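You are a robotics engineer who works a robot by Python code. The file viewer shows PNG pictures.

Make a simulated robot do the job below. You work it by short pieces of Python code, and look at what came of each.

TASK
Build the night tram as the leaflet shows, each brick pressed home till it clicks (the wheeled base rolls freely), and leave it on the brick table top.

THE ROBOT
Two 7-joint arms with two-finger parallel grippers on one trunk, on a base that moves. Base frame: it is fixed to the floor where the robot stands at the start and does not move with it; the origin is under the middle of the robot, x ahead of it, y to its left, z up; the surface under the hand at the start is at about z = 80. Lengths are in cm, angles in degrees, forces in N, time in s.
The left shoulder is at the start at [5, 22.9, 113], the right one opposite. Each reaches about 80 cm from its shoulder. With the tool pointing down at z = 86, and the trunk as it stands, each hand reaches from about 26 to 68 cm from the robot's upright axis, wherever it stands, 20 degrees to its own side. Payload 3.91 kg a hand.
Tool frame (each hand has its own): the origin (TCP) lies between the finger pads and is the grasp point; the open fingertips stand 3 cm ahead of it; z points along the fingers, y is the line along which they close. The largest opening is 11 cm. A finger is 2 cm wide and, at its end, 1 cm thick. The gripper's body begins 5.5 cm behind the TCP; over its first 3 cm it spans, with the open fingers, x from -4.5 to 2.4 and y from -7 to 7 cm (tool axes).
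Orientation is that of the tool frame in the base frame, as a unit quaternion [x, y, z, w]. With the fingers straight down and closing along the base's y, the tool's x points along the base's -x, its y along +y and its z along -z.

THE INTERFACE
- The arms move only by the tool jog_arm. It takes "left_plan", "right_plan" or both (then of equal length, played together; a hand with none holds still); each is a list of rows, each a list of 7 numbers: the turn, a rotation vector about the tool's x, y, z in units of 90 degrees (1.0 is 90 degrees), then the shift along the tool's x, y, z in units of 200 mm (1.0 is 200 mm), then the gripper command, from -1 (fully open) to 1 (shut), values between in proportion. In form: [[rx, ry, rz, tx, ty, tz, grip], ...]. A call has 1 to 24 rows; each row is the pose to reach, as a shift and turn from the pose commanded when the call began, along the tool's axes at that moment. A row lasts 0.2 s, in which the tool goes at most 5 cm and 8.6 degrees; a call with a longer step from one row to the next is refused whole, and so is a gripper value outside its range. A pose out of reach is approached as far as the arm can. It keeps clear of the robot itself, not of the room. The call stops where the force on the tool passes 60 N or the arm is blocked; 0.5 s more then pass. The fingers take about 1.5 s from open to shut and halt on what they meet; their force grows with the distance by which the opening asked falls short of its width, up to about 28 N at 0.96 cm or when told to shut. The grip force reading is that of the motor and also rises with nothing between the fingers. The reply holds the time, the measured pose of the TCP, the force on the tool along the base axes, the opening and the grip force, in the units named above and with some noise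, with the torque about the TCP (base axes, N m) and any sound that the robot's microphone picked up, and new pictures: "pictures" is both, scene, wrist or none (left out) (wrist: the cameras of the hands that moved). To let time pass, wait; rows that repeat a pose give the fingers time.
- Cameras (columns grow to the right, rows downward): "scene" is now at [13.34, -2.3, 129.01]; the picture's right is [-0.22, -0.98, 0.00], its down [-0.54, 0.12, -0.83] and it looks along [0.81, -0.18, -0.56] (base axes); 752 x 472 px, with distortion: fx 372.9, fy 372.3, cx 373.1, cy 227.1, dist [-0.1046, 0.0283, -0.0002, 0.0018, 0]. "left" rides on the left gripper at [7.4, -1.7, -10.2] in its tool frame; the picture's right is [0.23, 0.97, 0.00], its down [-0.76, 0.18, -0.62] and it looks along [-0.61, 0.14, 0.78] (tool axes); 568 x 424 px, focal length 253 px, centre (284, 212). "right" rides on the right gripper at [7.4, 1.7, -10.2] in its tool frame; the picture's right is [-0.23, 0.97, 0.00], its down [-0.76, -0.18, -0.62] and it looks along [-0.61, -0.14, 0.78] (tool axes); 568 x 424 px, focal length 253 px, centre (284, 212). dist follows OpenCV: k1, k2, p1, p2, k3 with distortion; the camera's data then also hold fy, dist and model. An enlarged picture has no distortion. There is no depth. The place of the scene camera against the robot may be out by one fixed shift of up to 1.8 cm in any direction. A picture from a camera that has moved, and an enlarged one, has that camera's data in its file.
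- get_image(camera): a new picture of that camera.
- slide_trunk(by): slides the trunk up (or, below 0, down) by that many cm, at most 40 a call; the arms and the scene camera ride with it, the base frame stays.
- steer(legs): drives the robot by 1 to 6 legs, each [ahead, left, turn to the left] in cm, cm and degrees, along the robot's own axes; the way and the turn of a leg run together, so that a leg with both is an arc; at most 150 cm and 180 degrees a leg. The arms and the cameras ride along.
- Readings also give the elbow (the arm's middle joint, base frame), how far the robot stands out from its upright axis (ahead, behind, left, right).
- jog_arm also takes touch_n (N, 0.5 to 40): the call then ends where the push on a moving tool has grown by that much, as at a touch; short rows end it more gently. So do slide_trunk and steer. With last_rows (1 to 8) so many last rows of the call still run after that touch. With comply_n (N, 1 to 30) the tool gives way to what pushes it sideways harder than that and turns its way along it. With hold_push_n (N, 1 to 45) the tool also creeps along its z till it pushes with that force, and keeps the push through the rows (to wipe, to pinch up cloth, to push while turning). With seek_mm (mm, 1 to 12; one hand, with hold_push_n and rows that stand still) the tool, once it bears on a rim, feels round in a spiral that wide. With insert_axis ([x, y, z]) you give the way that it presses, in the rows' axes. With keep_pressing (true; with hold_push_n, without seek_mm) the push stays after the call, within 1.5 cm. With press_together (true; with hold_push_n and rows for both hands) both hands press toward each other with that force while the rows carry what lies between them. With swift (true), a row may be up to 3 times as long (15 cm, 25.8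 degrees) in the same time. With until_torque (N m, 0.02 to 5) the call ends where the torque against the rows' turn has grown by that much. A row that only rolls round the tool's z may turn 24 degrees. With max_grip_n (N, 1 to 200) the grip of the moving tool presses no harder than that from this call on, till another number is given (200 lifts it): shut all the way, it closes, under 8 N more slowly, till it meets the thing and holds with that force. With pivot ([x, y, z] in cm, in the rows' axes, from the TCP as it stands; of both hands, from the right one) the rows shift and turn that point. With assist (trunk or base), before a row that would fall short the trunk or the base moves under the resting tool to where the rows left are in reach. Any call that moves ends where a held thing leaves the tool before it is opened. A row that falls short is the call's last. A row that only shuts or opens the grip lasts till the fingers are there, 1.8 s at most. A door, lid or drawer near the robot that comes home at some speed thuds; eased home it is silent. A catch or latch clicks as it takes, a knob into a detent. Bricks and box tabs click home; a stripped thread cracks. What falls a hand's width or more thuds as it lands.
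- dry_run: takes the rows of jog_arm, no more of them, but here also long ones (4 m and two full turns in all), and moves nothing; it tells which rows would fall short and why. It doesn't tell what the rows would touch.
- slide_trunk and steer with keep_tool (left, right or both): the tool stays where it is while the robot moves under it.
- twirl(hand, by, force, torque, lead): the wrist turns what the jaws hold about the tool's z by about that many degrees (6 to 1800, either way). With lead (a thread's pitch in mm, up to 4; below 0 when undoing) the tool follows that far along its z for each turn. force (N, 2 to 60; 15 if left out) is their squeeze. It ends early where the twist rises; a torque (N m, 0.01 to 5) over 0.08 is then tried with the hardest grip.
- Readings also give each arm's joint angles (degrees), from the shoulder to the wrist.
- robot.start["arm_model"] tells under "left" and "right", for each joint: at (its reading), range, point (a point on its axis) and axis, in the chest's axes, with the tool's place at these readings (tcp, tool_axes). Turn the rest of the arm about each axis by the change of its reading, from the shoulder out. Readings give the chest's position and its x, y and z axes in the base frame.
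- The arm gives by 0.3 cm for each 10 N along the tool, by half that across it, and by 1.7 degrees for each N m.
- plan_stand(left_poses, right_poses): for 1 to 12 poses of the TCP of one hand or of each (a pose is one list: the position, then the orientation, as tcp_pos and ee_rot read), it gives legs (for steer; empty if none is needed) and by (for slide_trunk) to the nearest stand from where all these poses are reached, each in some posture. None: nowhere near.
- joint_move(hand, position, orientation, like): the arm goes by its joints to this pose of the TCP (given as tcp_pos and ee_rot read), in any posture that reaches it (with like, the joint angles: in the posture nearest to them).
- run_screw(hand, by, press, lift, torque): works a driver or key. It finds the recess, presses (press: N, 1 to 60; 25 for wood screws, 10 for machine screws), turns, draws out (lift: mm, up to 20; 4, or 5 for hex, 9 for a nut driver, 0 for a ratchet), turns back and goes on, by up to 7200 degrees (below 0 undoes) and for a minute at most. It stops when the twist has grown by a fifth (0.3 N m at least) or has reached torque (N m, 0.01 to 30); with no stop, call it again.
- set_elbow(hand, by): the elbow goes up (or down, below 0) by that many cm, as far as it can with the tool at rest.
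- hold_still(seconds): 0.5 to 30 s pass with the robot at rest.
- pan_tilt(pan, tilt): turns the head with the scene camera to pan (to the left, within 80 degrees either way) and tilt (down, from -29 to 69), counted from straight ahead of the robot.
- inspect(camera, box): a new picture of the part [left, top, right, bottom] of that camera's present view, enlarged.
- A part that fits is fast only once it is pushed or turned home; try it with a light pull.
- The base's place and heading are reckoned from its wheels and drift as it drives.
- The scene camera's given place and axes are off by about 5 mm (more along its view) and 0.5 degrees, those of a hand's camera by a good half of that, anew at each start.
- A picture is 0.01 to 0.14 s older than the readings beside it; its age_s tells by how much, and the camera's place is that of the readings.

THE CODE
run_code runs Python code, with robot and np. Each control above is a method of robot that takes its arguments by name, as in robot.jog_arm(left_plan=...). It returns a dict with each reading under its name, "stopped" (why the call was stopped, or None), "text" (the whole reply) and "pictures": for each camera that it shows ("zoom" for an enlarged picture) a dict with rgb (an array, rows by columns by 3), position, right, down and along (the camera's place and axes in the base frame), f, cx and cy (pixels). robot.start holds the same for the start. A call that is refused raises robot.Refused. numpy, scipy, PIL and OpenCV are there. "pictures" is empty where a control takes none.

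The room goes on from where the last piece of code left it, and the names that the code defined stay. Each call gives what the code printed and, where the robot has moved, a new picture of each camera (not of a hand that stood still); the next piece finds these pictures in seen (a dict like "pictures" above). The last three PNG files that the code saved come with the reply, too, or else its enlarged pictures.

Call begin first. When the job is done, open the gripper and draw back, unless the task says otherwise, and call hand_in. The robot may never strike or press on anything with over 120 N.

Request:
begin()

```text
The code runs in /workdir/runs/start0.
time: 0.0
left_tcp_pos: [39.19, 34.14, 111.74]
left_ee_rot: [0.0, 1.0, -0.001, 0.0]
left_contact_force: [0.3, 0.4, 0.2]
left_wrist_torque: [-0.01, 0.01, -0.01]
left_grip_width: 11.0
left_finger_force: 0.0
left_joint angles: [107.2, 67.5, -77.5, 105.4, -74.9, 115.2, -137.9]
left_elbow: [18.01, 50.84, 117.53]
right_tcp_pos: [39.65, -41.81, 103.89]
right_ee_rot: [0.0, 1.0, 0.0, 0.001]
right_contact_force: [-0.2, -0.8, -0.2]
right_wrist_torque: [0.0, 0.03, 0.02]
right_grip_width: 10.97
right_finger_force: 0.0
right_joint angles: [66.0, 74.3, -42.9, 103.9, -90.6, 114.7, -153.1]
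right_elbow: [14.36, -52.44, 110.4]
trunk travel left (down, up): [-35.0, 15.3]
robot x, y, heading: [-0.16, 0.18, 0.0]
stands out: [44.3, 29.5, 57.3, 58.9]
chest position: [-0.04, -0.05, 113.1]
chest axes: [[1.0, 0.0, 0.0], [0.0, 1.0, 0.0], [0.0, 0.0, 1.0]]
head pan, tilt: [-12.5, 33.8]
at 0 s; pictures: scene, right, left
```

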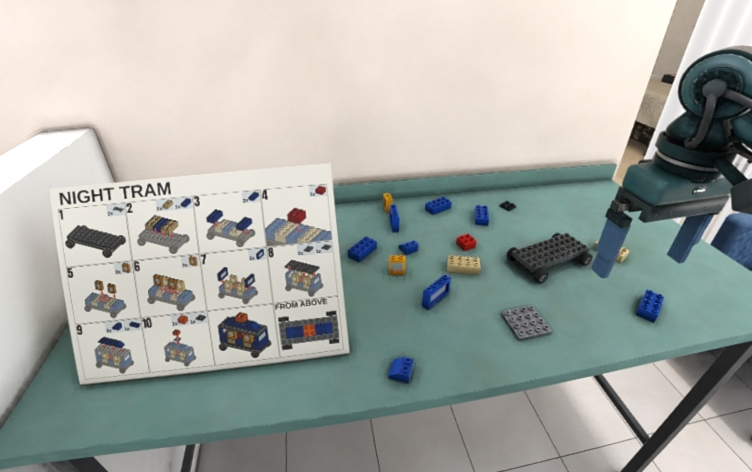

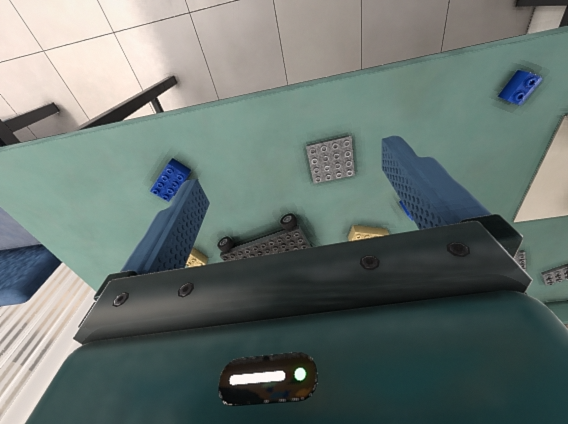

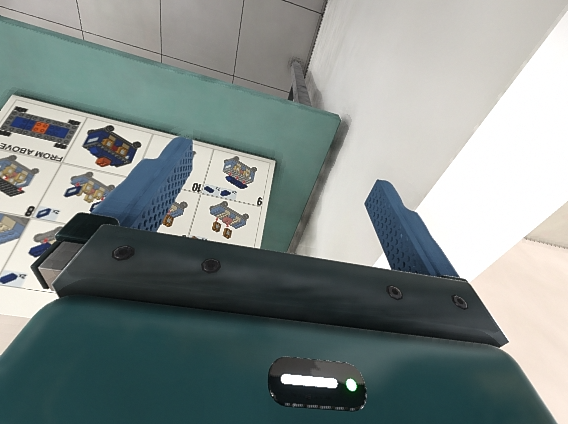

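```python
from PIL import Image
import cv2, json
print(robot.start.keys())
print(robot.start["arm_model"])
r=robot.inspect(camera="scene", box=[40,155,360,395])
print(r["text"]); print({k:(v if k!='rgb' else v.shape) for k,v in r["pictures"]["zoom"].items()})
```

```text
dict_keys(['stopped', 'text', 'time', 'left_tcp_pos', 'left_ee_rot', 'left_contact_force', 'left_wrist_torque', 'left_grip_width', 'left_finger_force', 'left_joint angles', 'left_elbow', 'right_tcp_pos', 'right_ee_rot', 'right_contact_force', 'right_wrist_torque', 'right_grip_width', 'right_finger_force', 'right_joint angles', 'right_elbow', 'trunk travel left (down, up)', 'robot x, y, heading', 'stands out', 'chest position', 'chest axes', 'head pan, tilt', 'pictures', 'arm_model'])
{'left': {'at': [107.19, 67.47, -77.53, 105.36, -74.88, 115.16, -137.91], 'range': [[-66.0, 170.0], [-23.0, 147.0], [-147.0, 147.0], [2.0, 144.0], [-164.0, 164.0], [-115.0, 115.0], [-172.0, 172.0]], 'point': [[5.0, 16.46, 0.0], [5.0, 22.9, 0.0], [8.4, 31.49, 1.05], [17.94, 50.79, 4.46], [25.53, 46.56, 9.01], [39.24, 34.2, 17.7], [39.24, 34.19, 12.2]], 'axis': [[0.0, -1.0, 0.0], [-0.2955, 0.0, 0.9553], [-0.3661, -0.9237, -0.1132], [0.4791, -0.0827, -0.8739], [-0.6723, 0.6055, -0.4259], [0.6698, 0.7425, -0.0016], [0.0005, 0.0017, 1.0]], 'slides': [False, False, False, False, False, False, False], 'tcp': [39.23, 34.17, -1.3], 'tool_axes': [[-1.0, -0.0006, 0.0005], [-0.0006, 1.0, -0.0017], [-0.0005, -0.0017, -1.0]]}, 'right': {'at': [66.02, 74.29, -42.88, 103.93, -90.6, 114.71, -153.13], 'range': [[-66.0, 170.0], [-23.0, 147.0], [-147.0, 147.0], [2.0, 144.0], [-164.0, 164.0], [-115.0, 115.0], [-172.0, 172.0]], 'point': [[5.0, -16.46, 0.0], [5.0, -22.9, 0.0], [7.3, -31.85, -1.02], [14.46, -52.37, -2.6], [23.15, -50.21, 1.39], [39.68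, -41.84, 9.92], [39.68, -41.84, 4.42]], 'axis': [[0.0, -1.0, 0.0], [-0.4063, 0.0, -0.9137], [0.2474, -0.9626, -0.11], [-0.3681, -0.1984, 0.9084], [0.8104, 0.4105, 0.4181], [-0.4519, 0.8921, 0.0001], [-0.0001, 0.0001, -1.0]], 'slides': [False, False, False, False, False, False, False], 'tcp': [39.68, -41.84, -9.08], 'tool_axes': [[-1.0, 0.0001, 0.0001], [0.0001, 1.0, 0.0001], [-0.0001, 0.0001, -1.0]]}}
1.79 times; it has an f, cx and cy of its own
{'position': array([ 13.34,  -2.3 , 129.01]), 'right': array([-0.216 , -0.9764,  0.    ]), 'down': array([-0.543 ,  0.1201, -0.8311]), 'along': array([ 0.8115, -0.1796, -0.5561]), 'f': 668.6, 'cx': 716.2, 'cy': 140.3, 'age_s': 0.052, 'rgb': (472, 752, 3)}
at 0 s; pictures: 002_zoom.png
```

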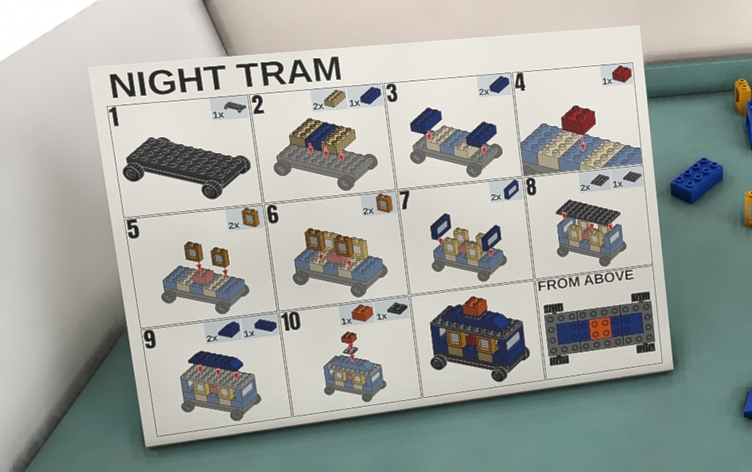

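```python
def zoom(cam, box, name=None):
    r=robot.inspect(camera=cam, box=box)
    p=r["pictures"]["zoom"]
    if name: Image.fromarray(p["rgb"]).save(name)
    return p
z=zoom("scene",[50,185,200,275],"a.png")
z=zoom("scene",[190,175,340,265],"b.png")
z=zoom("scene",[60,250,210,330],"c.png")
```

```text
at 0 s; pictures: a.png, b.png, c.png
```

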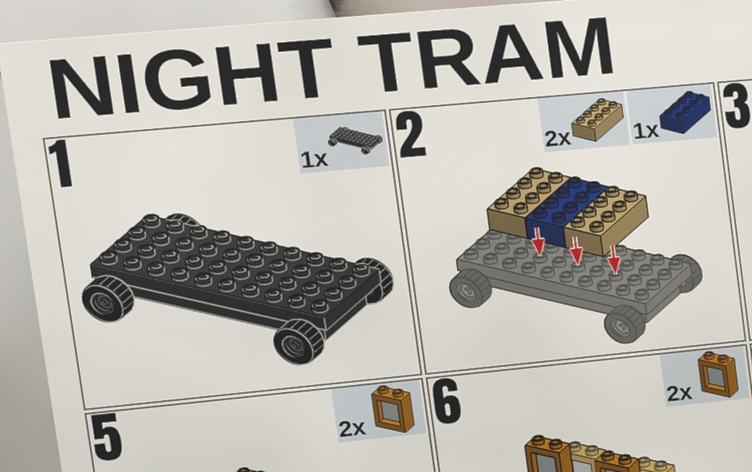

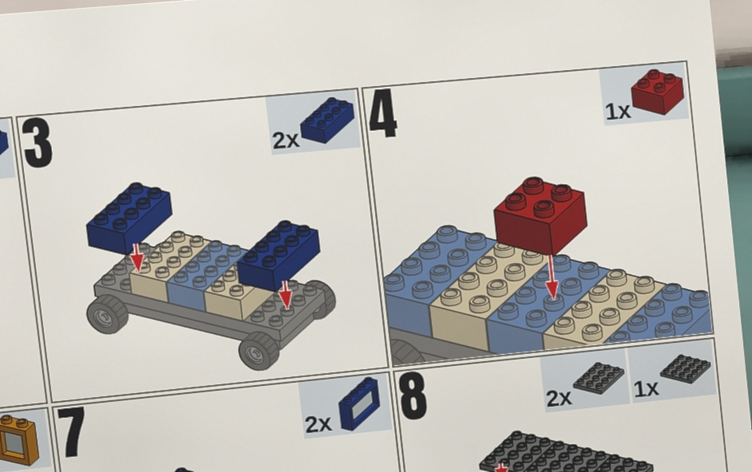

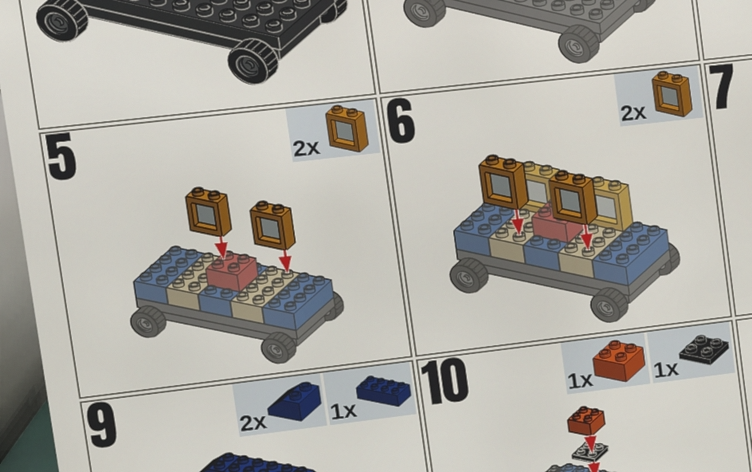

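```python
z=zoom("scene",[195,240,345,310],"a.png")
z=zoom("scene",[70,305,215,385],"b.png")
z=zoom("scene",[205,295,350,370],"c.png")
```

```text
at 0 s; pictures: a.png, b.png, c.png
```

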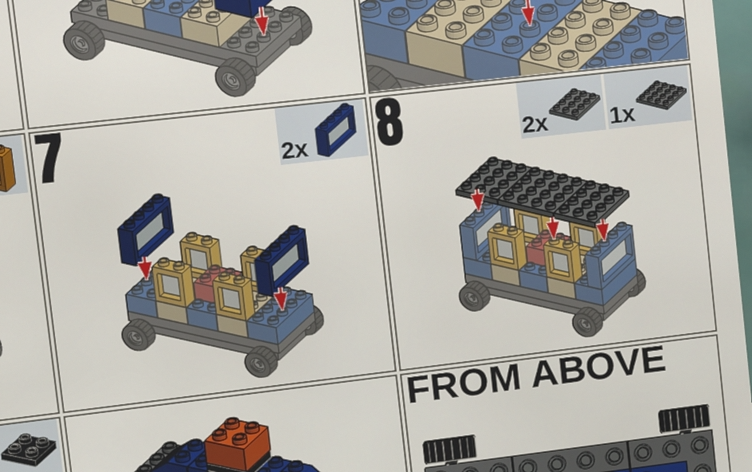

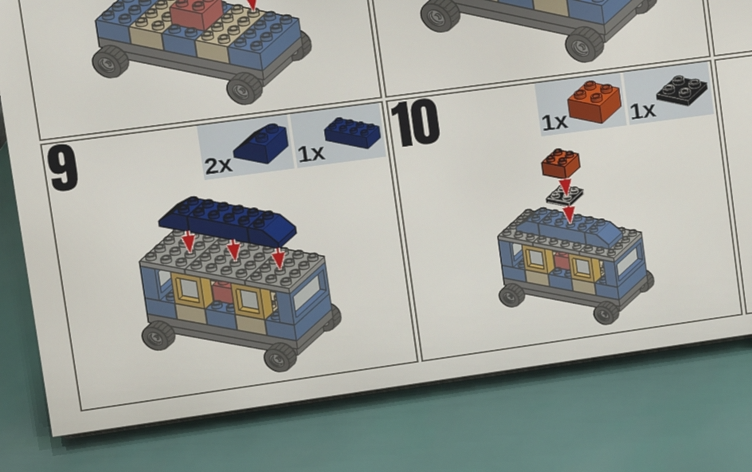

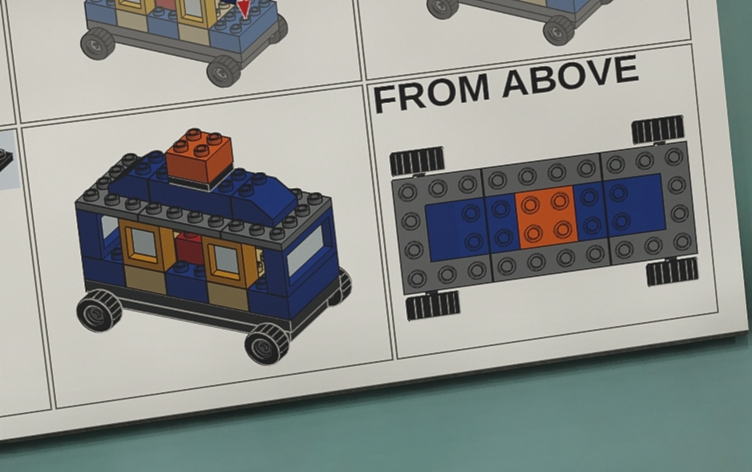

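```python
z=zoom("scene",[68,260,140,320],"a.png")
z=zoom("scene",[135,255,205,315],"b.png")
z=zoom("scene",[200,248,272,308],"c.png")
```

```text
at 0 s; pictures: a.png, b.png, c.png
```

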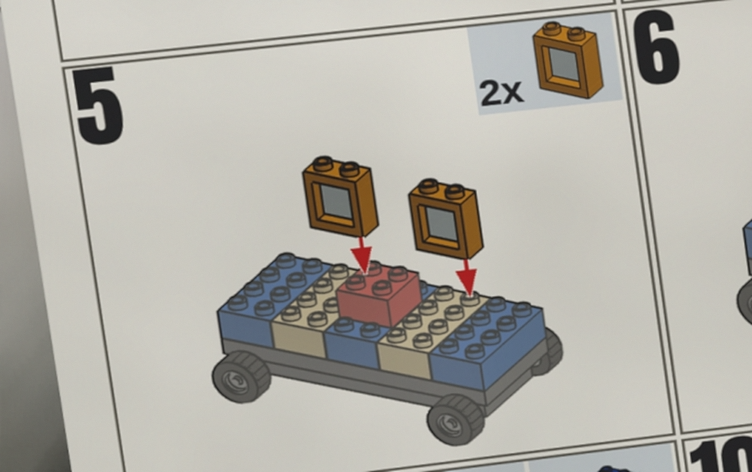

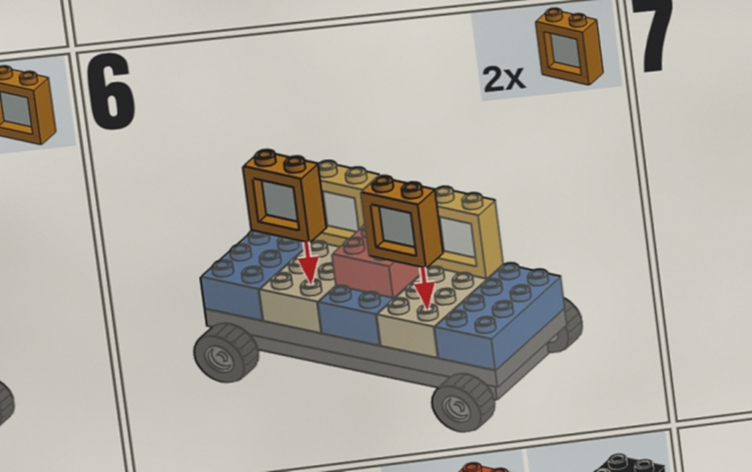

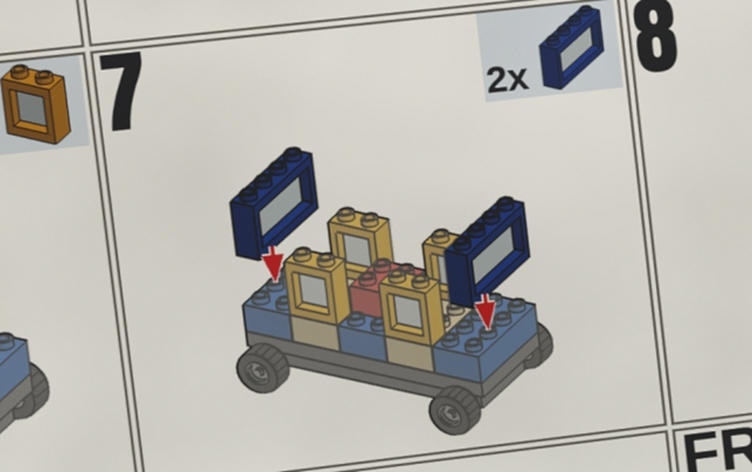

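```python
z=zoom("scene",[268,240,340,302],"a.png")
z=zoom("scene",[78,318,150,380],"b.png")
z=zoom("scene",[340,180,690,400],"c.png")
```

```text
at 0 s; pictures: a.png, b.png, c.png
```

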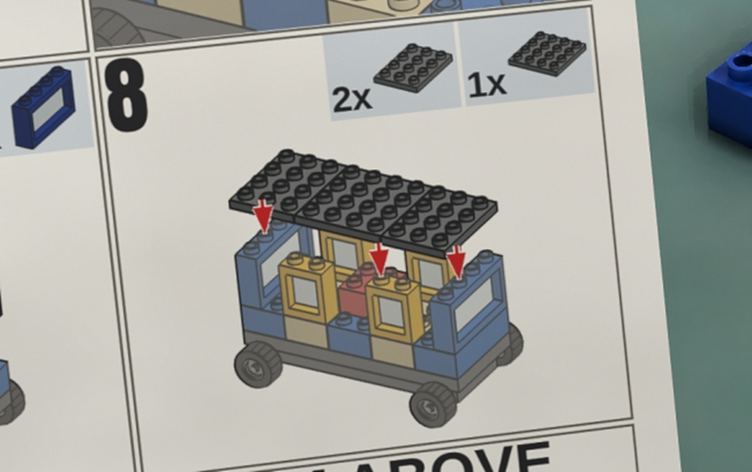

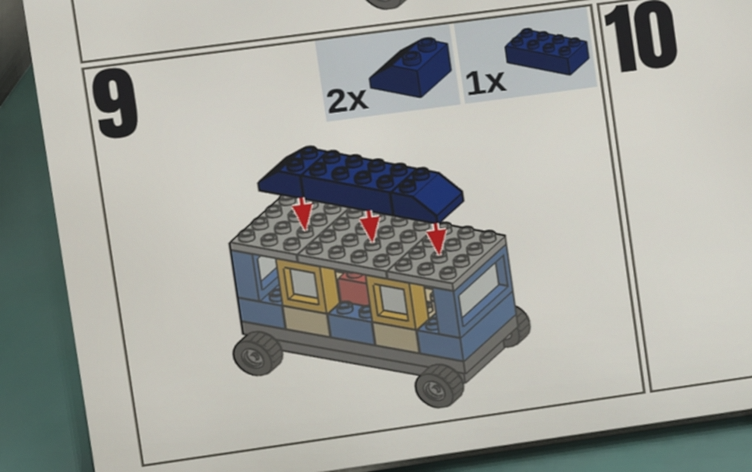

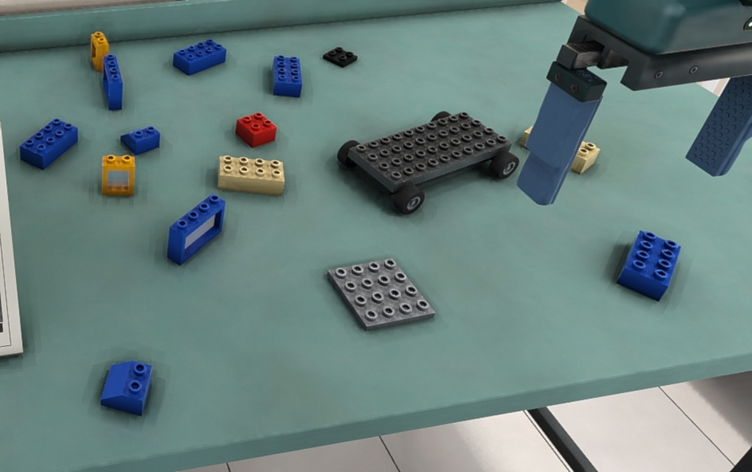

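```python
from scipy.spatial.transform import Rotation as Rot
np.set_printoptions(precision=2, suppress=True, linewidth=160)
print({k:(v if k!='rgb' else v.shape) for k,v in robot.start["pictures"]["scene"].items()})
print({k:(v if k!='rgb' else v.shape) for k,v in robot.start["pictures"]["right"].items()})
def ray(p,u,v):
    fy=p.get('fy',p['f'])
    if p.get('dist') is not None and np.any(np.array(p['dist'])!=0):
        K=np.array([[p['f'],0,p['cx']],[0,fy,p['cy']],[0,0,1.]])
        x,y=cv2.undistortPoints(np.array([[[u,v]]],float),K,np.array(p['dist'],float))[0,0]
    else:
        x=(u-p['cx'])/p['f']; y=(v-p['cy'])/fy
    d=np.array(p['along'])+x*np.array(p['right'])+y*np.array(p['down'])
    return np.array(p['position'],float), d/np.linalg.norm(d)
def onz(p,u,v,z):
    o,d=ray(p,u,v); return o+d*(z-o[2])/d[2]
def proj(p,X):
    X=np.atleast_2d(np.array(X,float))-np.array(p['position'])
    c=np.stack([X@np.array(p['right']),X@np.array(p['down']),X@np.array(p['along'])],1)
    fy=p.get('fy',p['f'])
    x=c[:,0]/c[:,2]; y=c[:,1]/c[:,2]
    if p.get('dist') is not None:
        k1,k2,p1,p2,k3=p['dist']; r2=x*x+y*y; s=1+k1*r2+k2*r2**2+k3*r2**3
        x,y=x*s+2*p1*x*y+p2*(r2+2*x*x), y*s+p1*(r2+2*y*y)+2*p2*x*y
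    return np.stack([p['f']*x+p['cx'],fy*y+p['cy']],1)
S0=robot.start["pictures"]["scene"]
for n,(u,v) in dict(base=(550,255),plate=(526,322),slope=(402,370),blue=(650,306),leafL=(80,384),leafR=(350,353),tfrontL=(0,470),tfrontR=(750,340),back=(612,180),back2=(340,203),yw=(388,208)).items():
    print(n,onz(S0,u,v,80))
r=robot.pan_tilt(pan=-45,tilt=35); Image.fromarray(r['pictures']['scene']['rgb']).save('a.png')
r=robot.pan_tilt(pan=25,tilt=35); Image.fromarray(r['pictures']['scene']['rgb']).save('b.png')
z=zoom("right",[400,180,568,310],"c.png")
r=robot.pan_tilt(pan=-12,tilt=35)
```

```text
{'position': array([ 13.34,  -2.3 , 129.01]), 'right': array([-0.22, -0.98,  0.  ]), 'down': array([-0.54,  0.12, -0.83]), 'along': array([ 0.81, -0.18, -0.56]), 'f': 372.9, 'cx': 373.1, 'cy': 227.1, 'fy': 372.3, 'dist': array([-0.1 ,  0.03, -0.  ,  0.  ,  0.  ]), 'model': 'radial', 'age_s': 0.052, 'rgb': (472, 752, 3)}
{'position': array([ 32.35, -40.1 , 114.27]), 'right': array([ 0.23,  0.97, -0.  ]), 'down': array([ 0.76, -0.18,  0.62]), 'along': array([ 0.61, -0.14, -0.78]), 'f': 252.6, 'cx': 284.0, 'cy': 212.0, 'age_s': 0.04, 'rgb': (424, 568, 3)}
base [ 65.94 -53.18  80.  ]
plate [ 50.08 -37.65  80.  ]
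slope [ 45.79 -13.96  80.  ]
blue [ 47.69 -62.9   80.  ]
leafL [52.52 34.79 80.  ]
leafR [50.6  -6.79 80.  ]
tfrontL [41.17 39.86 80.  ]
tfrontR [ 36.51 -73.94  80.  ]
back [ 94.43 -95.13  80.  ]
back2 [ 97.84 -12.11  80.  ]
yw [ 92.64 -23.76  80.  ]
at 5 s; pictures: scene, a.png, b.png, c.png
```

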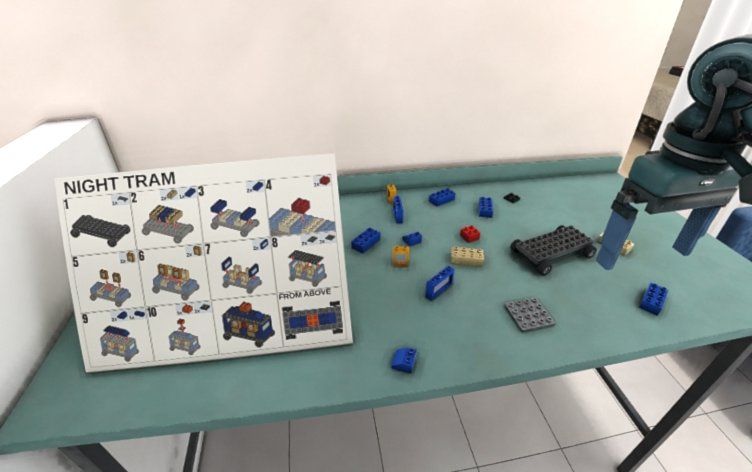

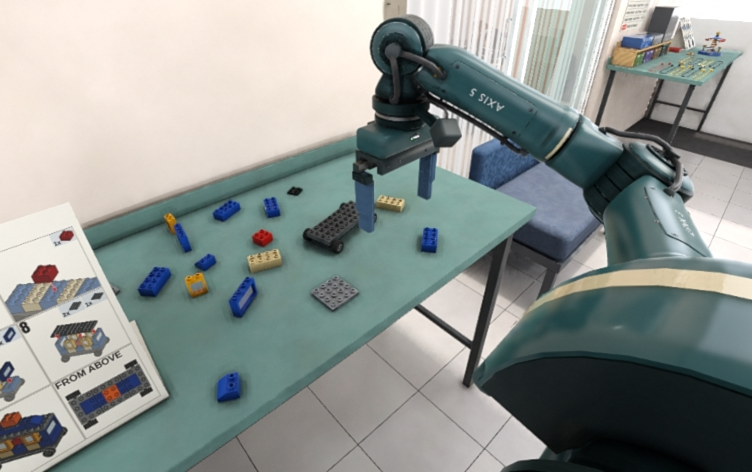

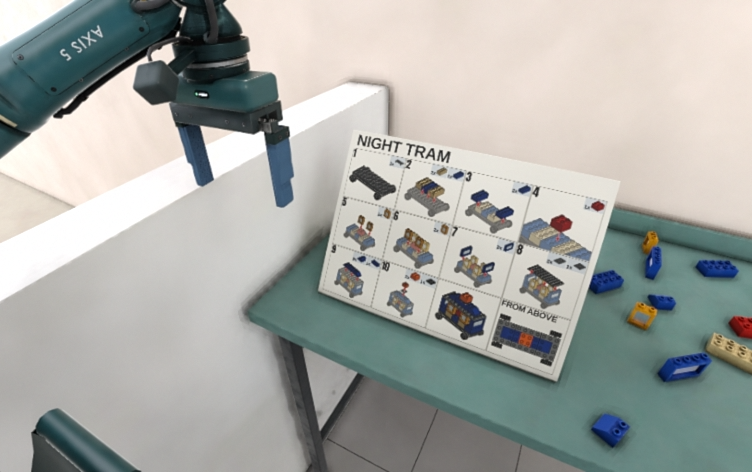

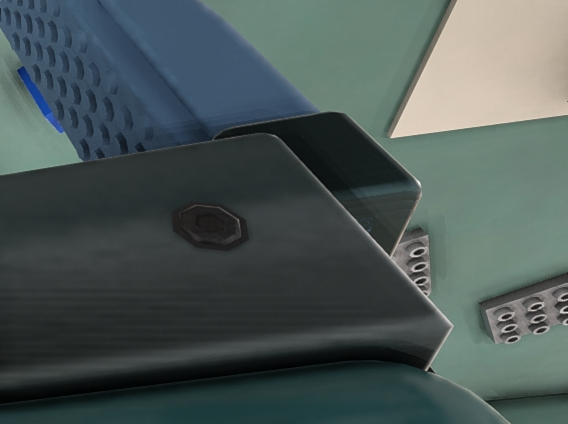

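```python
def brief(r):
    print(r['text'])
r=robot.slide_trunk(by=14); 
r=robot.steer(legs=[[0,-35,0]]); brief(r)
r=robot.pan_tilt(pan=15,tilt=42)
S1=r['pictures']['scene']
```

```text
time: 10.4
left_tcp_pos: [39.11, -0.38, 125.72]
left_ee_rot: [-0.005, 1.0, -0.001, 0.0]
left_contact_force: [-0.1, -0.2, 0.2]
left_wrist_torque: [0.02, 0.0, 0.02]
left_grip_width: 11.0
left_finger_force: 0.0
left_joint angles: [106.7, 67.5, -77.1, 105.4, -75.0, 115.2, -137.9]
left_elbow: [17.74, 16.17, 131.25]
right_tcp_pos: [40.35, -76.33, 117.93]
right_ee_rot: [-0.005, 1.0, 0.0, 0.0]
right_contact_force: [1.1, 0.3, 0.8]
right_wrist_torque: [0.02, 0.03, 0.02]
right_grip_width: 10.97
right_finger_force: 0.0
right_joint angles: [65.4, 74.3, -42.3, 104.0, -90.7, 114.7, -153.1]
right_elbow: [15.17, -87.39, 124.33]
trunk travel left (down, up): [-49.1, 1.2]
robot x, y, heading: [0.31, -35.15, 0.5]
stands out: [44.3, 29.5, 57.3, 59.0]
chest position: [0.33, -34.89, 127.02]
chest axes: [[1.0, 0.0091, 0.0], [-0.0091, 1.0, 0.0003], [0.0, -0.0003, 1.0]]
head pan, tilt: [-11.9, 35.0]
at 12 s; pictures: scene, right, left
```

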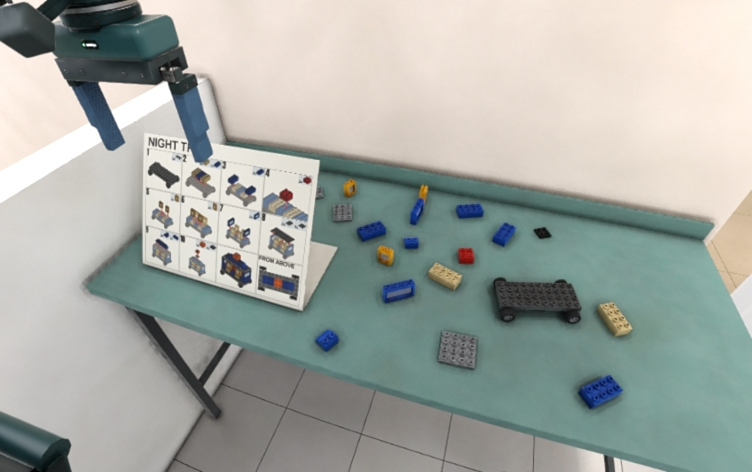

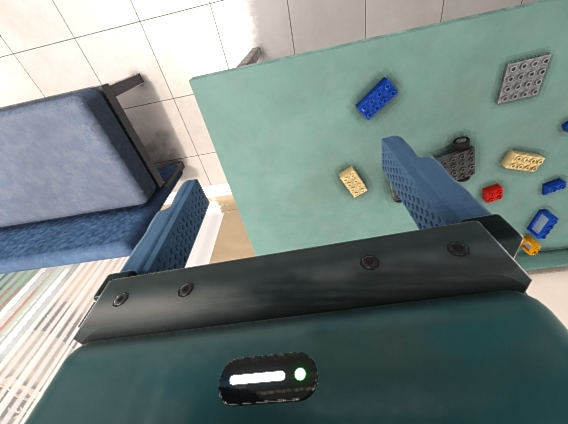

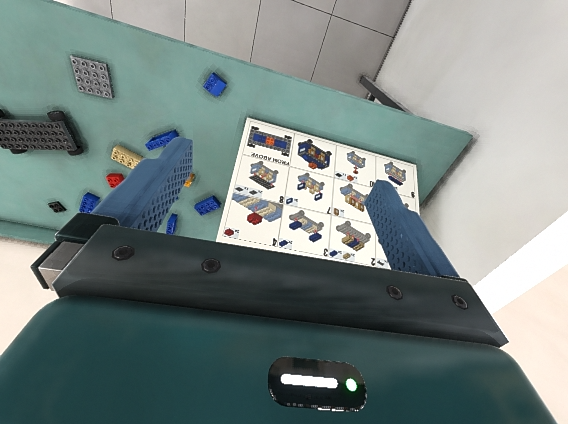

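```python
z1=zoom("scene",[300,165,560,310],"a.png")
r=robot.pan_tilt(pan=0,tilt=69); Image.fromarray(r['pictures']['scene']['rgb']).save('b.png'); S2=r['pictures']['scene']
print(S2['position'])
for n,(u,v) in dict(plate=(458,349),fl=(83,288),fr=(668,470),leafR=(304,309),leafback=(338,247),backR=(703,240),pl2=(342,213),yw=(349,192)).items():
    print(n,onz(S1,u,v,80))
```

```text
[  9.54 -34.79 137.75]
plate [ 50.77 -37.86  80.  ]
fl [42.39 42.64 80.  ]
fr [ 37.83 -71.21  80.  ]
leafR [51.57 -7.14 80.  ]
leafback [70.05 -7.9  80.  ]
backR [ 96.46 -96.17  80.  ]
pl2 [82.09 -4.75 80.  ]
yw [91.24 -3.65 80.  ]
at 13 s; pictures: scene, a.png, b.png
```

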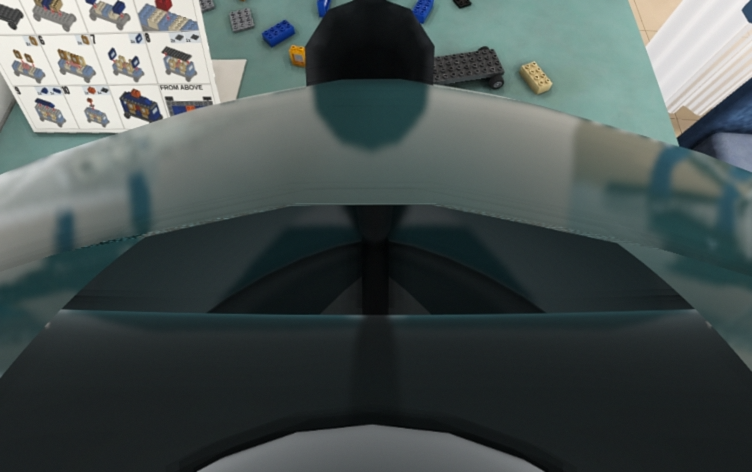

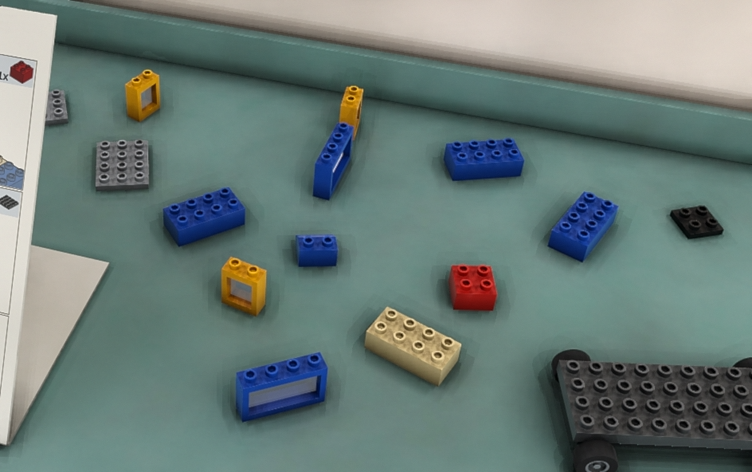

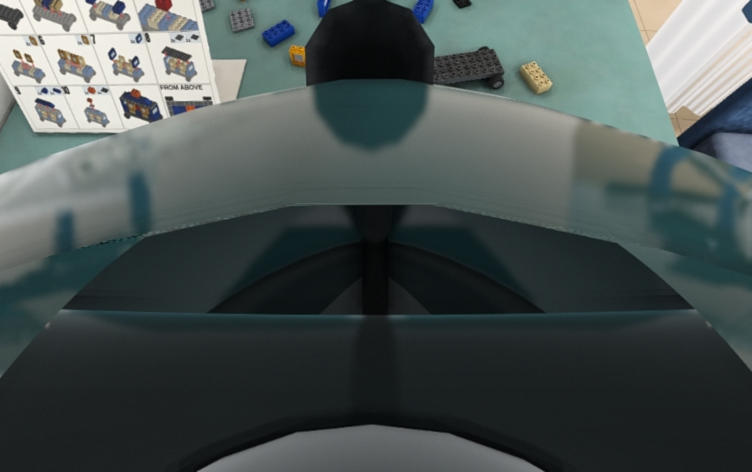

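```python
ST={}
GR={'left':-1.0,'right':-1.0}
def upd(r):
    for k,v in r.items():
        if k not in('pictures',): ST[k]=v
    return r
def pose(h):
    return np.array(ST[h+'_tcp_pos'],float), Rot.from_quat(ST[h+'_ee_rot'])
def g_of(w): return float(np.clip(1-2*w/11.0,-1,1))
DOWN=Rot.from_quat([0,1,0,0])
def down(yaw=0,tilt=0):
    # yaw about base z; yaw=0: closing along base y, camera on the robot side. tilt>0: fingers point away from camera side
    return Rot.from_euler('z',yaw,degrees=True)*Rot.from_euler('y',-tilt,degrees=True)*DOWN
def rows_to(h,pos=None,rot=None,grip=None,step=4.0,astep=8.0,nmin=1):
    p0,R0=pose(h)
    pos=p0 if pos is None else np.array(pos,float)
    rot=R0 if rot is None else rot
    d=R0.inv().apply(pos-p0); rv=(R0.inv()*rot).as_rotvec(degrees=True)
    n=int(max(nmin,np.ceil(np.linalg.norm(d)/step),np.ceil(np.linalg.norm(rv)/astep)))
    g=GR[h] if grip is None else grip
    return [list(map(float,list(rv*(i/n)/90)+list(d*(i/n)/20)+[g])) for i in range(1,n+1)]
def move(h,pos=None,rot=None,grip=None,step=4.0,astep=8.0,pictures='none',nmin=1,quiet=True,**kw):
    if grip is not None: GR[h]=grip
    p0,R0=pose(h)
    pos=p0 if pos is None else np.array(pos,float)
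    rot=R0 if rot is None else rot
    for it in range(8):
        rows=rows_to(h,pos,rot,None,step,astep,nmin)
        last=len(rows)<=24
        r=upd(robot.jog_arm(**{h+'_plan':rows[:24]},pictures=pictures if last else 'none',**kw))
        if r['stopped']: 
            print('STOP',r['stopped']); break
        if last: break
    p,R=pose(h)
    e=np.linalg.norm(p-pos); a=np.degrees((R.inv()*rot).magnitude())
    if (e>0.3 or a>1.5) or not quiet: print(h,'at',p,'err %.2f cm %.1f deg'%(e,a), 'F',np.array(ST[h+'_contact_force']))
    return r
def save(p,name): Image.fromarray(p['rgb'] if isinstance(p,dict) else p).save(name)
def img(cam):
    r=robot.get_image(camera=cam); return r['pictures'][cam]
r=upd(robot.pan_tilt(pan=25,tilt=42))
print(r.keys())
r=move('left',[62,0,125],down(0,15),pictures='wrist',quiet=False)
print(r['text'])
```

```text
dict_keys(['stopped', 'text', 'time', 'left_tcp_pos', 'left_ee_rot', 'left_contact_force', 'left_wrist_torque', 'left_grip_width', 'left_finger_force', 'left_joint angles', 'left_elbow', 'right_tcp_pos', 'right_ee_rot', 'right_contact_force', 'right_wrist_torque', 'right_grip_width', 'right_finger_force', 'right_joint angles', 'right_elbow', 'trunk travel left (down, up)', 'robot x, y, heading', 'stands out', 'chest position', 'chest axes', 'head pan, tilt', 'pictures'])
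left at [ 61.93  -0.1  124.73] err 0.30 cm 0.5 deg F [ 0.4 -1.4 -0.1]
time: 16.0
left_tcp_pos: [61.93, -0.1, 124.73]
left_ee_rot: [0.0, 0.992, 0.001, 0.126]
left_contact_force: [0.4, -1.4, -0.1]
left_wrist_torque: [0.03, -0.03, 0.03]
left_grip_width: 11.0
left_finger_force: 0.1
left_joint angles: [104.4, 38.6, -84.1, 54.9, -93.4, 94.7, -164.3]
left_elbow: [29.62, 6.21, 133.39]
right_tcp_pos: [40.36, -76.31, 117.93]
right_ee_rot: [-0.005, 1.0, 0.0, 0.0]
right_contact_force: [0.7, -0.2, -0.1]
right_wrist_torque: [0.0, 0.0, 0.02]
right_grip_width: 10.97
right_finger_force: 0.0
right_joint angles: [65.3, 74.3, -42.4, 104.1, -90.8, 114.6, -153.1]
right_elbow: [15.26, -86.89, 124.32]
left joints allow a turn about the tool's z of: [0.0, -330.0]
trunk travel left (down, up): [-49.1, 1.2]
robot x, y, heading: [0.32, -35.14, 0.5]
stands out: [65.0, 29.5, 46.7, 59.0]
chest position: [0.19, -34.8, 127.05]
chest axes: [[1.0, 0.0091, -0.0001], [-0.0091, 1.0, 0.0001], [0.0001, -0.0001, 1.0]]
head pan, tilt: [24.9, 42.1]
at 16 s; pictures: scene, left
```

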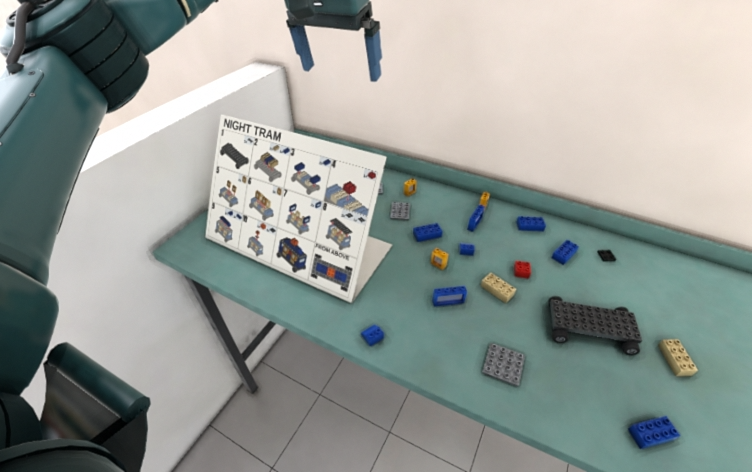

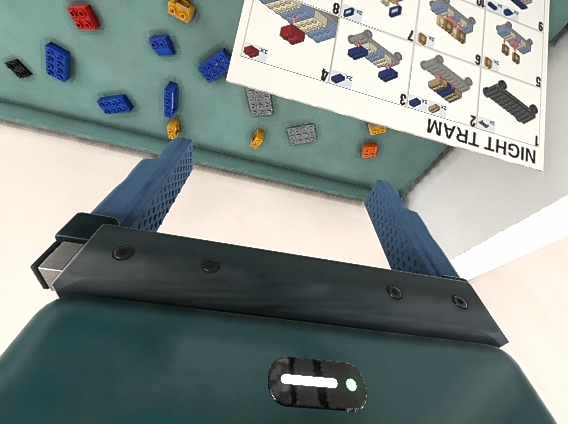

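```python
L1=seen['left']; S3=seen['scene']
for n,(u,v) in dict(orange=(370,150),yw4=(377,130),pl3=(301,134),pl2=(259,102),yw3=(257,139),yw2=(174,129),bw2=(171,100)).items():
    print(n,onz(L1,u,v,81))
def tri(obs):
    A=np.zeros((3,3));b=np.zeros(3)
    for p,u,v in obs:
        o,d=ray(p,u,v); M=np.eye(3)-np.outer(d,d); A+=M; b+=M@o
    X=np.linalg.solve(A,b)
    return X,[np.round(proj(p,X)[0]-[u,v],1) for p,u,v in obs]
print('leaf top right',tri([(L1,226,81),(S3,386,155),(S0,331,164)]))
print('leaf top left',tri([(L1,543,170),(S3,221,115),(S0,50,189)]))
z=zoom('left',[220,70,420,190])
```

```text
orange [88.29 25.45 81.  ]
yw4 [82.61 24.24 81.  ]
pl3 [88.2   7.47 81.  ]
pl2 [82.69 -3.55 81.  ]
yw3 [92.41 -2.67 81.  ]
yw2 [ 94.79 -22.83  81.  ]
bw2 [ 87.1  -22.56  81.  ]
leaf top right (array([ 67.14,  -7.01, 105.24]), [array([-3.8, -0.2]), array([-0.1,  1.8]), array([-3. , -1.2])])
leaf top left (array([ 67.98,  34.77, 105.68]), [array([-7.5, -3.9]), array([-1.6, -1.7]), array([-3. , -1.6])])
at 16 s; pictures: 030_zoom.png
```

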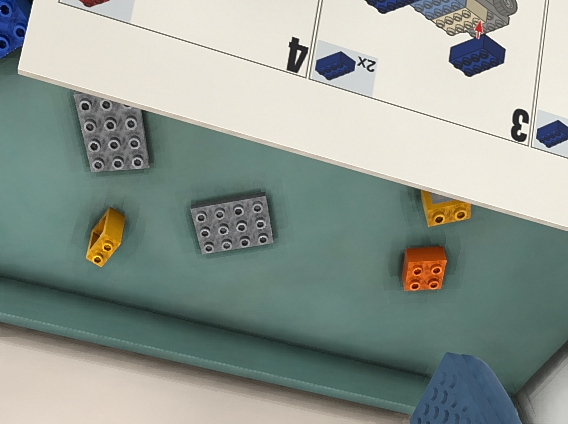

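```python
import time
def P(pos,rot): return [float(x) for x in list(pos)+list(rot.as_quat())]
for name,pos in dict(orange=[87,25,83.5],yw4=[81,24,85],pl3=[87,7,83],yw3=[91,-3,85],yw2=[92,-23,85],blk=[86,-58,83]).items():
    for h in ('left','right'):
        try:
            r=robot.plan_stand(**{h+'_poses':[P(pos,down(0))]})
            print(name,h,r['text'].replace('\n',' | '))
        except Exception as e: print(name,h,e)
r=move('left',[48,-15,112],down(90,0),quiet=False)
r=move('left',[50,-25,108],down(180,20),quiet=False)
print(r['text'])
```

```text
orange left legs: [[22.5, 37.5, 0.0], [0.0, 0.0, -30.0]] | by: -20.0
orange right legs: [[22.5, 30.0, 0.0], [0.0, 0.0, 90.0]] | by: -20.0
yw4 left legs: [[22.5, 22.5, 0.0], [0.0, 0.0, -30.0]] | by: -10.0
yw4 right legs: [[15.0, 45.0, 0.0], [0.0, 0.0, 60.0]] | by: -20.0
pl3 left legs: [[22.5, 22.5, 0.0], [0.0, 0.0, -30.0]] | by: -20.0
pl3 right legs: [[22.5, 45.0, 0.0], [0.0, 0.0, 30.0]] | by: -20.0
yw3 left legs: [[22.5, 30.0, 0.0], [0.0, 0.0, -90.0]] | by: -10.0
yw3 right legs: [[22.5, 30.0, 0.0], [0.0, 0.0, 90.0]] | by: -10.0
yw2 left legs: [[22.5, 30.0, 0.0], [0.0, 0.0, -90.0]] | by: -20.0
yw2 right legs: [[22.5, 7.5, 0.0], [0.0, 0.0, 90.0]] | by: -40.0
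blk left legs: [[15.0, -22.5, 0.0], [0.0, 0.0, -60.0]] | by: -20.0
blk right legs: [[15.0, -15.0, 0.0], [0.0, 0.0, 60.0]] | by: -20.0
left at [ 48.11 -15.   112.19] err 0.22 cm 0.7 deg F [ 0.  -0.1  0.6]
left at [ 50.02 -24.98 108.11] err 0.11 cm 0.5 deg F [-0.4 -0.6  0.2]
time: 21.6
left_tcp_pos: [50.02, -24.98, 108.11]
left_ee_rot: [0.984, -0.003, -0.176, -0.001]
left_contact_force: [-0.4, -0.6, 0.2]
left_wrist_torque: [0.0, 0.03, -0.04]
left_grip_width: 11.0
left_finger_force: 0.1
left_joint angles: [89.4, 18.0, -91.9, 66.7, -74.5, 101.5, 49.1]
left_elbow: [35.11, -3.95, 126.76]
right_tcp_pos: [40.35, -76.3, 117.94]
right_ee_rot: [-0.005, 1.0, 0.0, 0.0]
right_contact_force: [1.0, 0.3, -0.7]
right_wrist_torque: [0.01, 0.02, -0.03]
right_grip_width: 10.97
right_finger_force: 0.2
right_joint angles: [65.1, 74.4, -42.4, 104.1, -90.8, 114.4, -153.1]
right_elbow: [15.21, -86.97, 124.45]
left joints allow a turn about the tool's z of: [220.0, -140.0]
trunk travel left (down, up): [-49.1, 1.2]
robot x, y, heading: [0.31, -35.14, 0.5]
stands out: [63.2, 29.5, 36.9, 59.0]
chest position: [0.32, -34.82, 127.37]
chest axes: [[1.0, 0.0091, 0.0], [-0.0091, 1.0, 0.0], [0.0, 0.0, 1.0]]
head pan, tilt: [24.9, 42.1]
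at 22 s; pictures: scene, left
```

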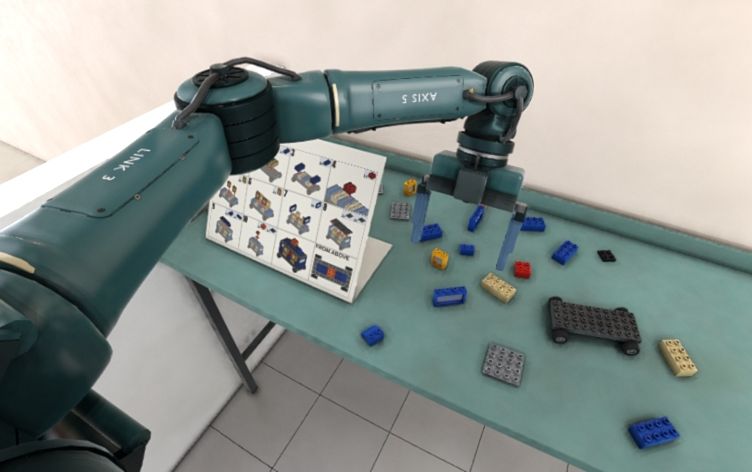

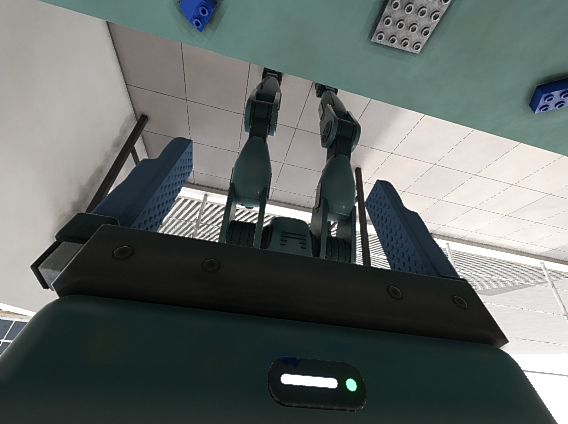

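```python
from scipy.optimize import least_squares
AM=robot.start['arm_model']
def chest(st=None):
    st=st or ST
    return np.array(st['chest position'],float), np.array(st['chest axes'],float).T
def fk_chest(h,q):
    m=AM[h]; R=np.eye(3); t=np.zeros(3); pts=[]
    for i in range(7):
        a=np.array(m['axis'][i]); a=a/np.linalg.norm(a); p=np.array(m['point'][i])
        pts.append(R@p+t)
        Ri=Rot.from_rotvec(a*np.radians(q[i]-m['at'][i])).as_matrix()
        t=R@(p-Ri@p)+t; R=R@Ri
    return R@np.array(m['tcp'])+t, R@np.array(m['tool_axes']).T, np.array(pts)
def fk(h,q,ch=None):
    c,A=ch or chest()
    p,R,pts=fk_chest(h,q)
    return c+A@p, Rot.from_matrix(A@R), c+pts@A.T
for h in('left','right'):
    p,R,pts=fk(h,ST[h+'_joint angles']); print(p,ST[h+'_tcp_pos'],np.degrees((R.inv()*pose(h)[1]).magnitude())); print(pts)
def ik(h,pos,rot,ch=None,q0=None,elbow_up=0.0,margin=3):
    q0=np.array(ST[h+'_joint angles'] if q0 is None else q0,float)
    rg=np.array(AM[h]['range']); lo=rg[:,0]+margin; hi=rg[:,1]-margin
    def f(q):
        p,R,pts=fk(h,q,ch)
        return np.r_[p-pos,(R.inv()*rot).as_rotvec(degrees=True)*0.5,(q-q0)*0.0005, elbow_up*(150-pts[3][2])*0.003]
    s=least_squares(f,np.clip(q0,lo+.1,hi-.1),bounds=(lo,hi))
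    return s.x, np.linalg.norm(s.fun[:6])
def chest_at(x,y,hd,z): return np.array([x,y,z],float), Rot.from_euler('z',hd,degrees=True).as_matrix()
pts=fk('left',ST['left_joint angles'])[2]
print(np.linalg.norm(pts[3]-pts[1]),np.linalg.norm(pts[5]-pts[3]))
for q4 in (2,10,20,30):
    q=np.array(ST['left_joint angles']); q[3]=q4; pts=fk('left',q)[2]; print(q4,np.linalg.norm(pts[5]-pts[1]))
```

```text
[ 50.01 -24.88 108.06] [50.02, -24.98, 108.11] 0.08526297078940373
[[  5.17 -18.31 127.37]
 [  5.11 -11.87 127.37]
 [ 13.93  -8.92 127.28]
 [ 35.14  -3.92 126.99]
 [ 43.03  -9.74 126.63]
 [ 56.62 -24.94 125.87]
 [ 54.71 -24.92 120.72]]
[ 40.35 -76.33 117.99] [40.35, -76.3, 117.94] 0.18388335952416673
[[  5.47 -51.23 127.37]
 [  5.53 -57.67 127.37]
 [  7.88 -66.61 126.32]
 [ 15.16 -87.08 124.66]
 [ 23.86 -84.84 128.58]
 [ 40.37 -76.32 136.99]
 [ 40.37 -76.32 131.49]]
31.06876234317456 30.071424273698963
2 61.07020911623788
10 61.12545292421685
20 60.77594891100574
30 59.96402950887058
at 22 s; pictures: none, as the robot has not moved
```

```python
r=move('left',[32,-10,112],down(0,0),quiet=False)
r=move('right',[38,-66,112],down(0,0),quiet=False)
r=upd(robot.steer(legs=[[12,-8,-0.5]]))
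r=upd(robot.slide_trunk(by=-10)); print(r['text'])
r=upd(robot.pan_tilt(pan=0,tilt=45))
r=move('right',[52,-42,94],down(0,0),quiet=False)
```

```text
left at [ 32.19 -10.04 111.68] err 0.37 cm 0.5 deg F [ 0.5 -0.8 -0.1]
right at [ 37.94 -66.09 111.97] err 0.11 cm 0.2 deg F [-0.3  0.5  0.1]
time: 31.3
left_tcp_pos: [44.09, -18.26, 101.81]
left_ee_rot: [0.003, 1.0, 0.001, 0.004]
left_contact_force: [-1.2, 0.2, -0.8]
left_wrist_torque: [0.0, -0.03, 0.01]
left_grip_width: 11.0
left_finger_force: 0.1
left_joint angles: [90.6, 68.9, -83.0, 134.7, -84.9, 95.1, -114.3]
left_elbow: [30.31, 8.47, 117.87]
right_tcp_pos: [49.56, -74.4, 102.15]
right_ee_rot: [0.006, 1.0, 0.001, 0.0]
right_contact_force: [-0.8, -0.4, 0.3]
right_wrist_torque: [0.0, -0.02, 0.0]
right_grip_width: 10.97
right_finger_force: 0.1
right_joint angles: [59.7, 68.9, -47.5, 120.5, -92.2, 107.1, -132.1]
right_elbow: [28.71, -93.81, 112.5]
trunk travel left (down, up): [-39.4, 10.9]
robot x, y, heading: [12.13, -42.76, -0.1]
stands out: [42.2, 29.5, 57.1, 58.3]
chest position: [12.05, -42.89, 117.54]
chest axes: [[1.0, -0.0002, 0.0001], [0.0002, 1.0, 0.0], [-0.0001, 0.0, 1.0]]
head pan, tilt: [24.9, 42.1]
right at [ 52.27 -41.95  94.07] err 0.28 cm 0.4 deg F [ 0.  -0.5 -0.5]
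at 35 s; pictures: scene, right, left
```

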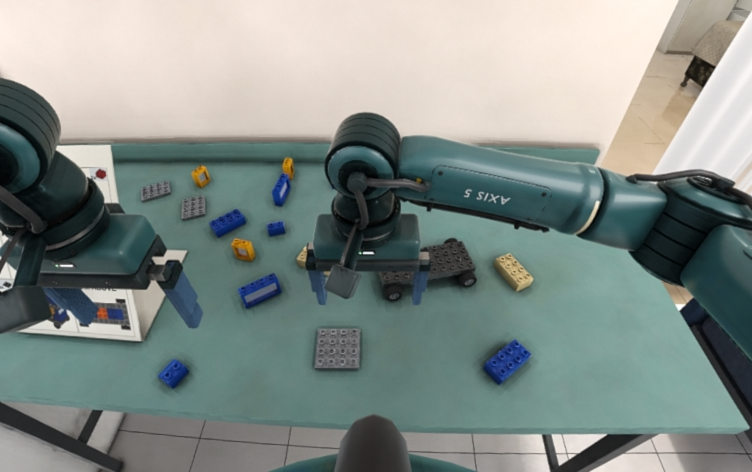

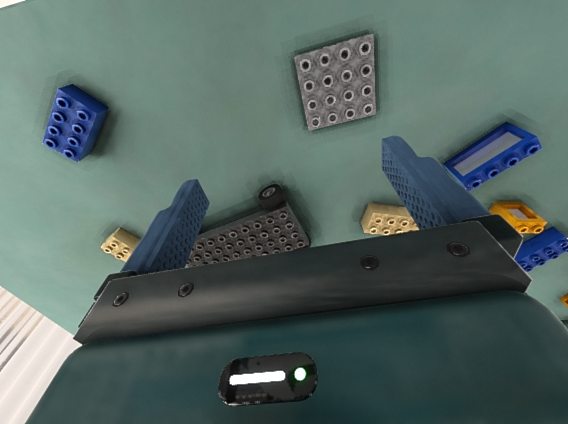

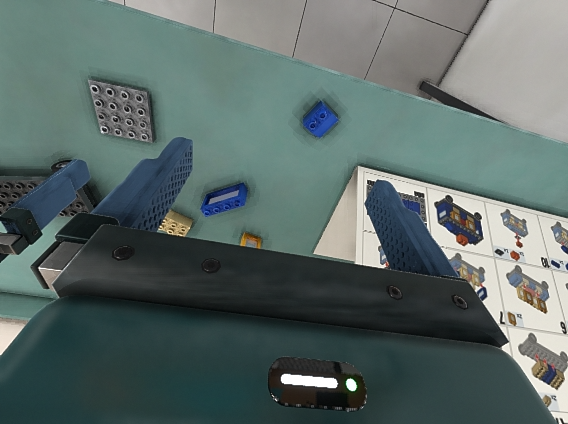

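```python
np.set_printoptions(precision=3, suppress=True, linewidth=170)
z=zoom('right',[275,25,395,140])
print({k:(v if k!='rgb' else v.shape) for k,v in z.items()})
for i in range(3):
    r=robot.get_image(camera='right'); p=r['pictures']['right']; print(list(p['position']),list(p['right']),list(p['along']))
print(r.keys())
for i in range(4):
    r=upd(robot.hold_still(seconds=0.5)); print(r['right_tcp_pos'],r['right_ee_rot'],r['right_contact_force'])
```

```text
{'position': array([ 44.87, -40.25, 104.42]), 'right': array([ 0.231,  0.973, -0.006]), 'down': array([ 0.764, -0.177,  0.621]), 'along': array([ 0.603, -0.148, -0.784]), 'f': 931.3, 'cx': 96.0, 'cy': 689.5, 'age_s': 0.03, 'rgb': (424, 568, 3)}
[np.float64(44.87), np.float64(-40.25), np.float64(104.42)] [np.float64(0.2306), np.float64(0.973), np.float64(-0.006)] [np.float64(0.6028), np.float64(-0.1477), np.float64(-0.7841)]
[np.float64(44.87), np.float64(-40.25), np.float64(104.42)] [np.float64(0.2306), np.float64(0.973), np.float64(-0.006)] [np.float64(0.6028), np.float64(-0.1477), np.float64(-0.7841)]
[np.float64(44.87), np.float64(-40.25), np.float64(104.42)] [np.float64(0.2306), np.float64(0.973), np.float64(-0.006)] [np.float64(0.6028), np.float64(-0.1477), np.float64(-0.7841)]
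dict_keys(['stopped', 'text', 'taken', 'pictures'])
[52.14, -42.03, 94.16] [0.001, 1.0, -0.001, -0.002] [-0.2, -0.3, -0.3]
[52.13, -42.03, 94.15] [0.001, 1.0, -0.001, -0.002] [0.5, -0.3, 0.1]
[52.13, -42.04, 94.15] [0.001, 1.0, -0.001, -0.002] [0.2, -0.7, 0.0]
[52.13, -42.04, 94.15] [0.001, 1.0, -0.001, -0.002] [0.4, -0.1, -0.1]
at 37 s; pictures: scene, 053_zoom.png
```

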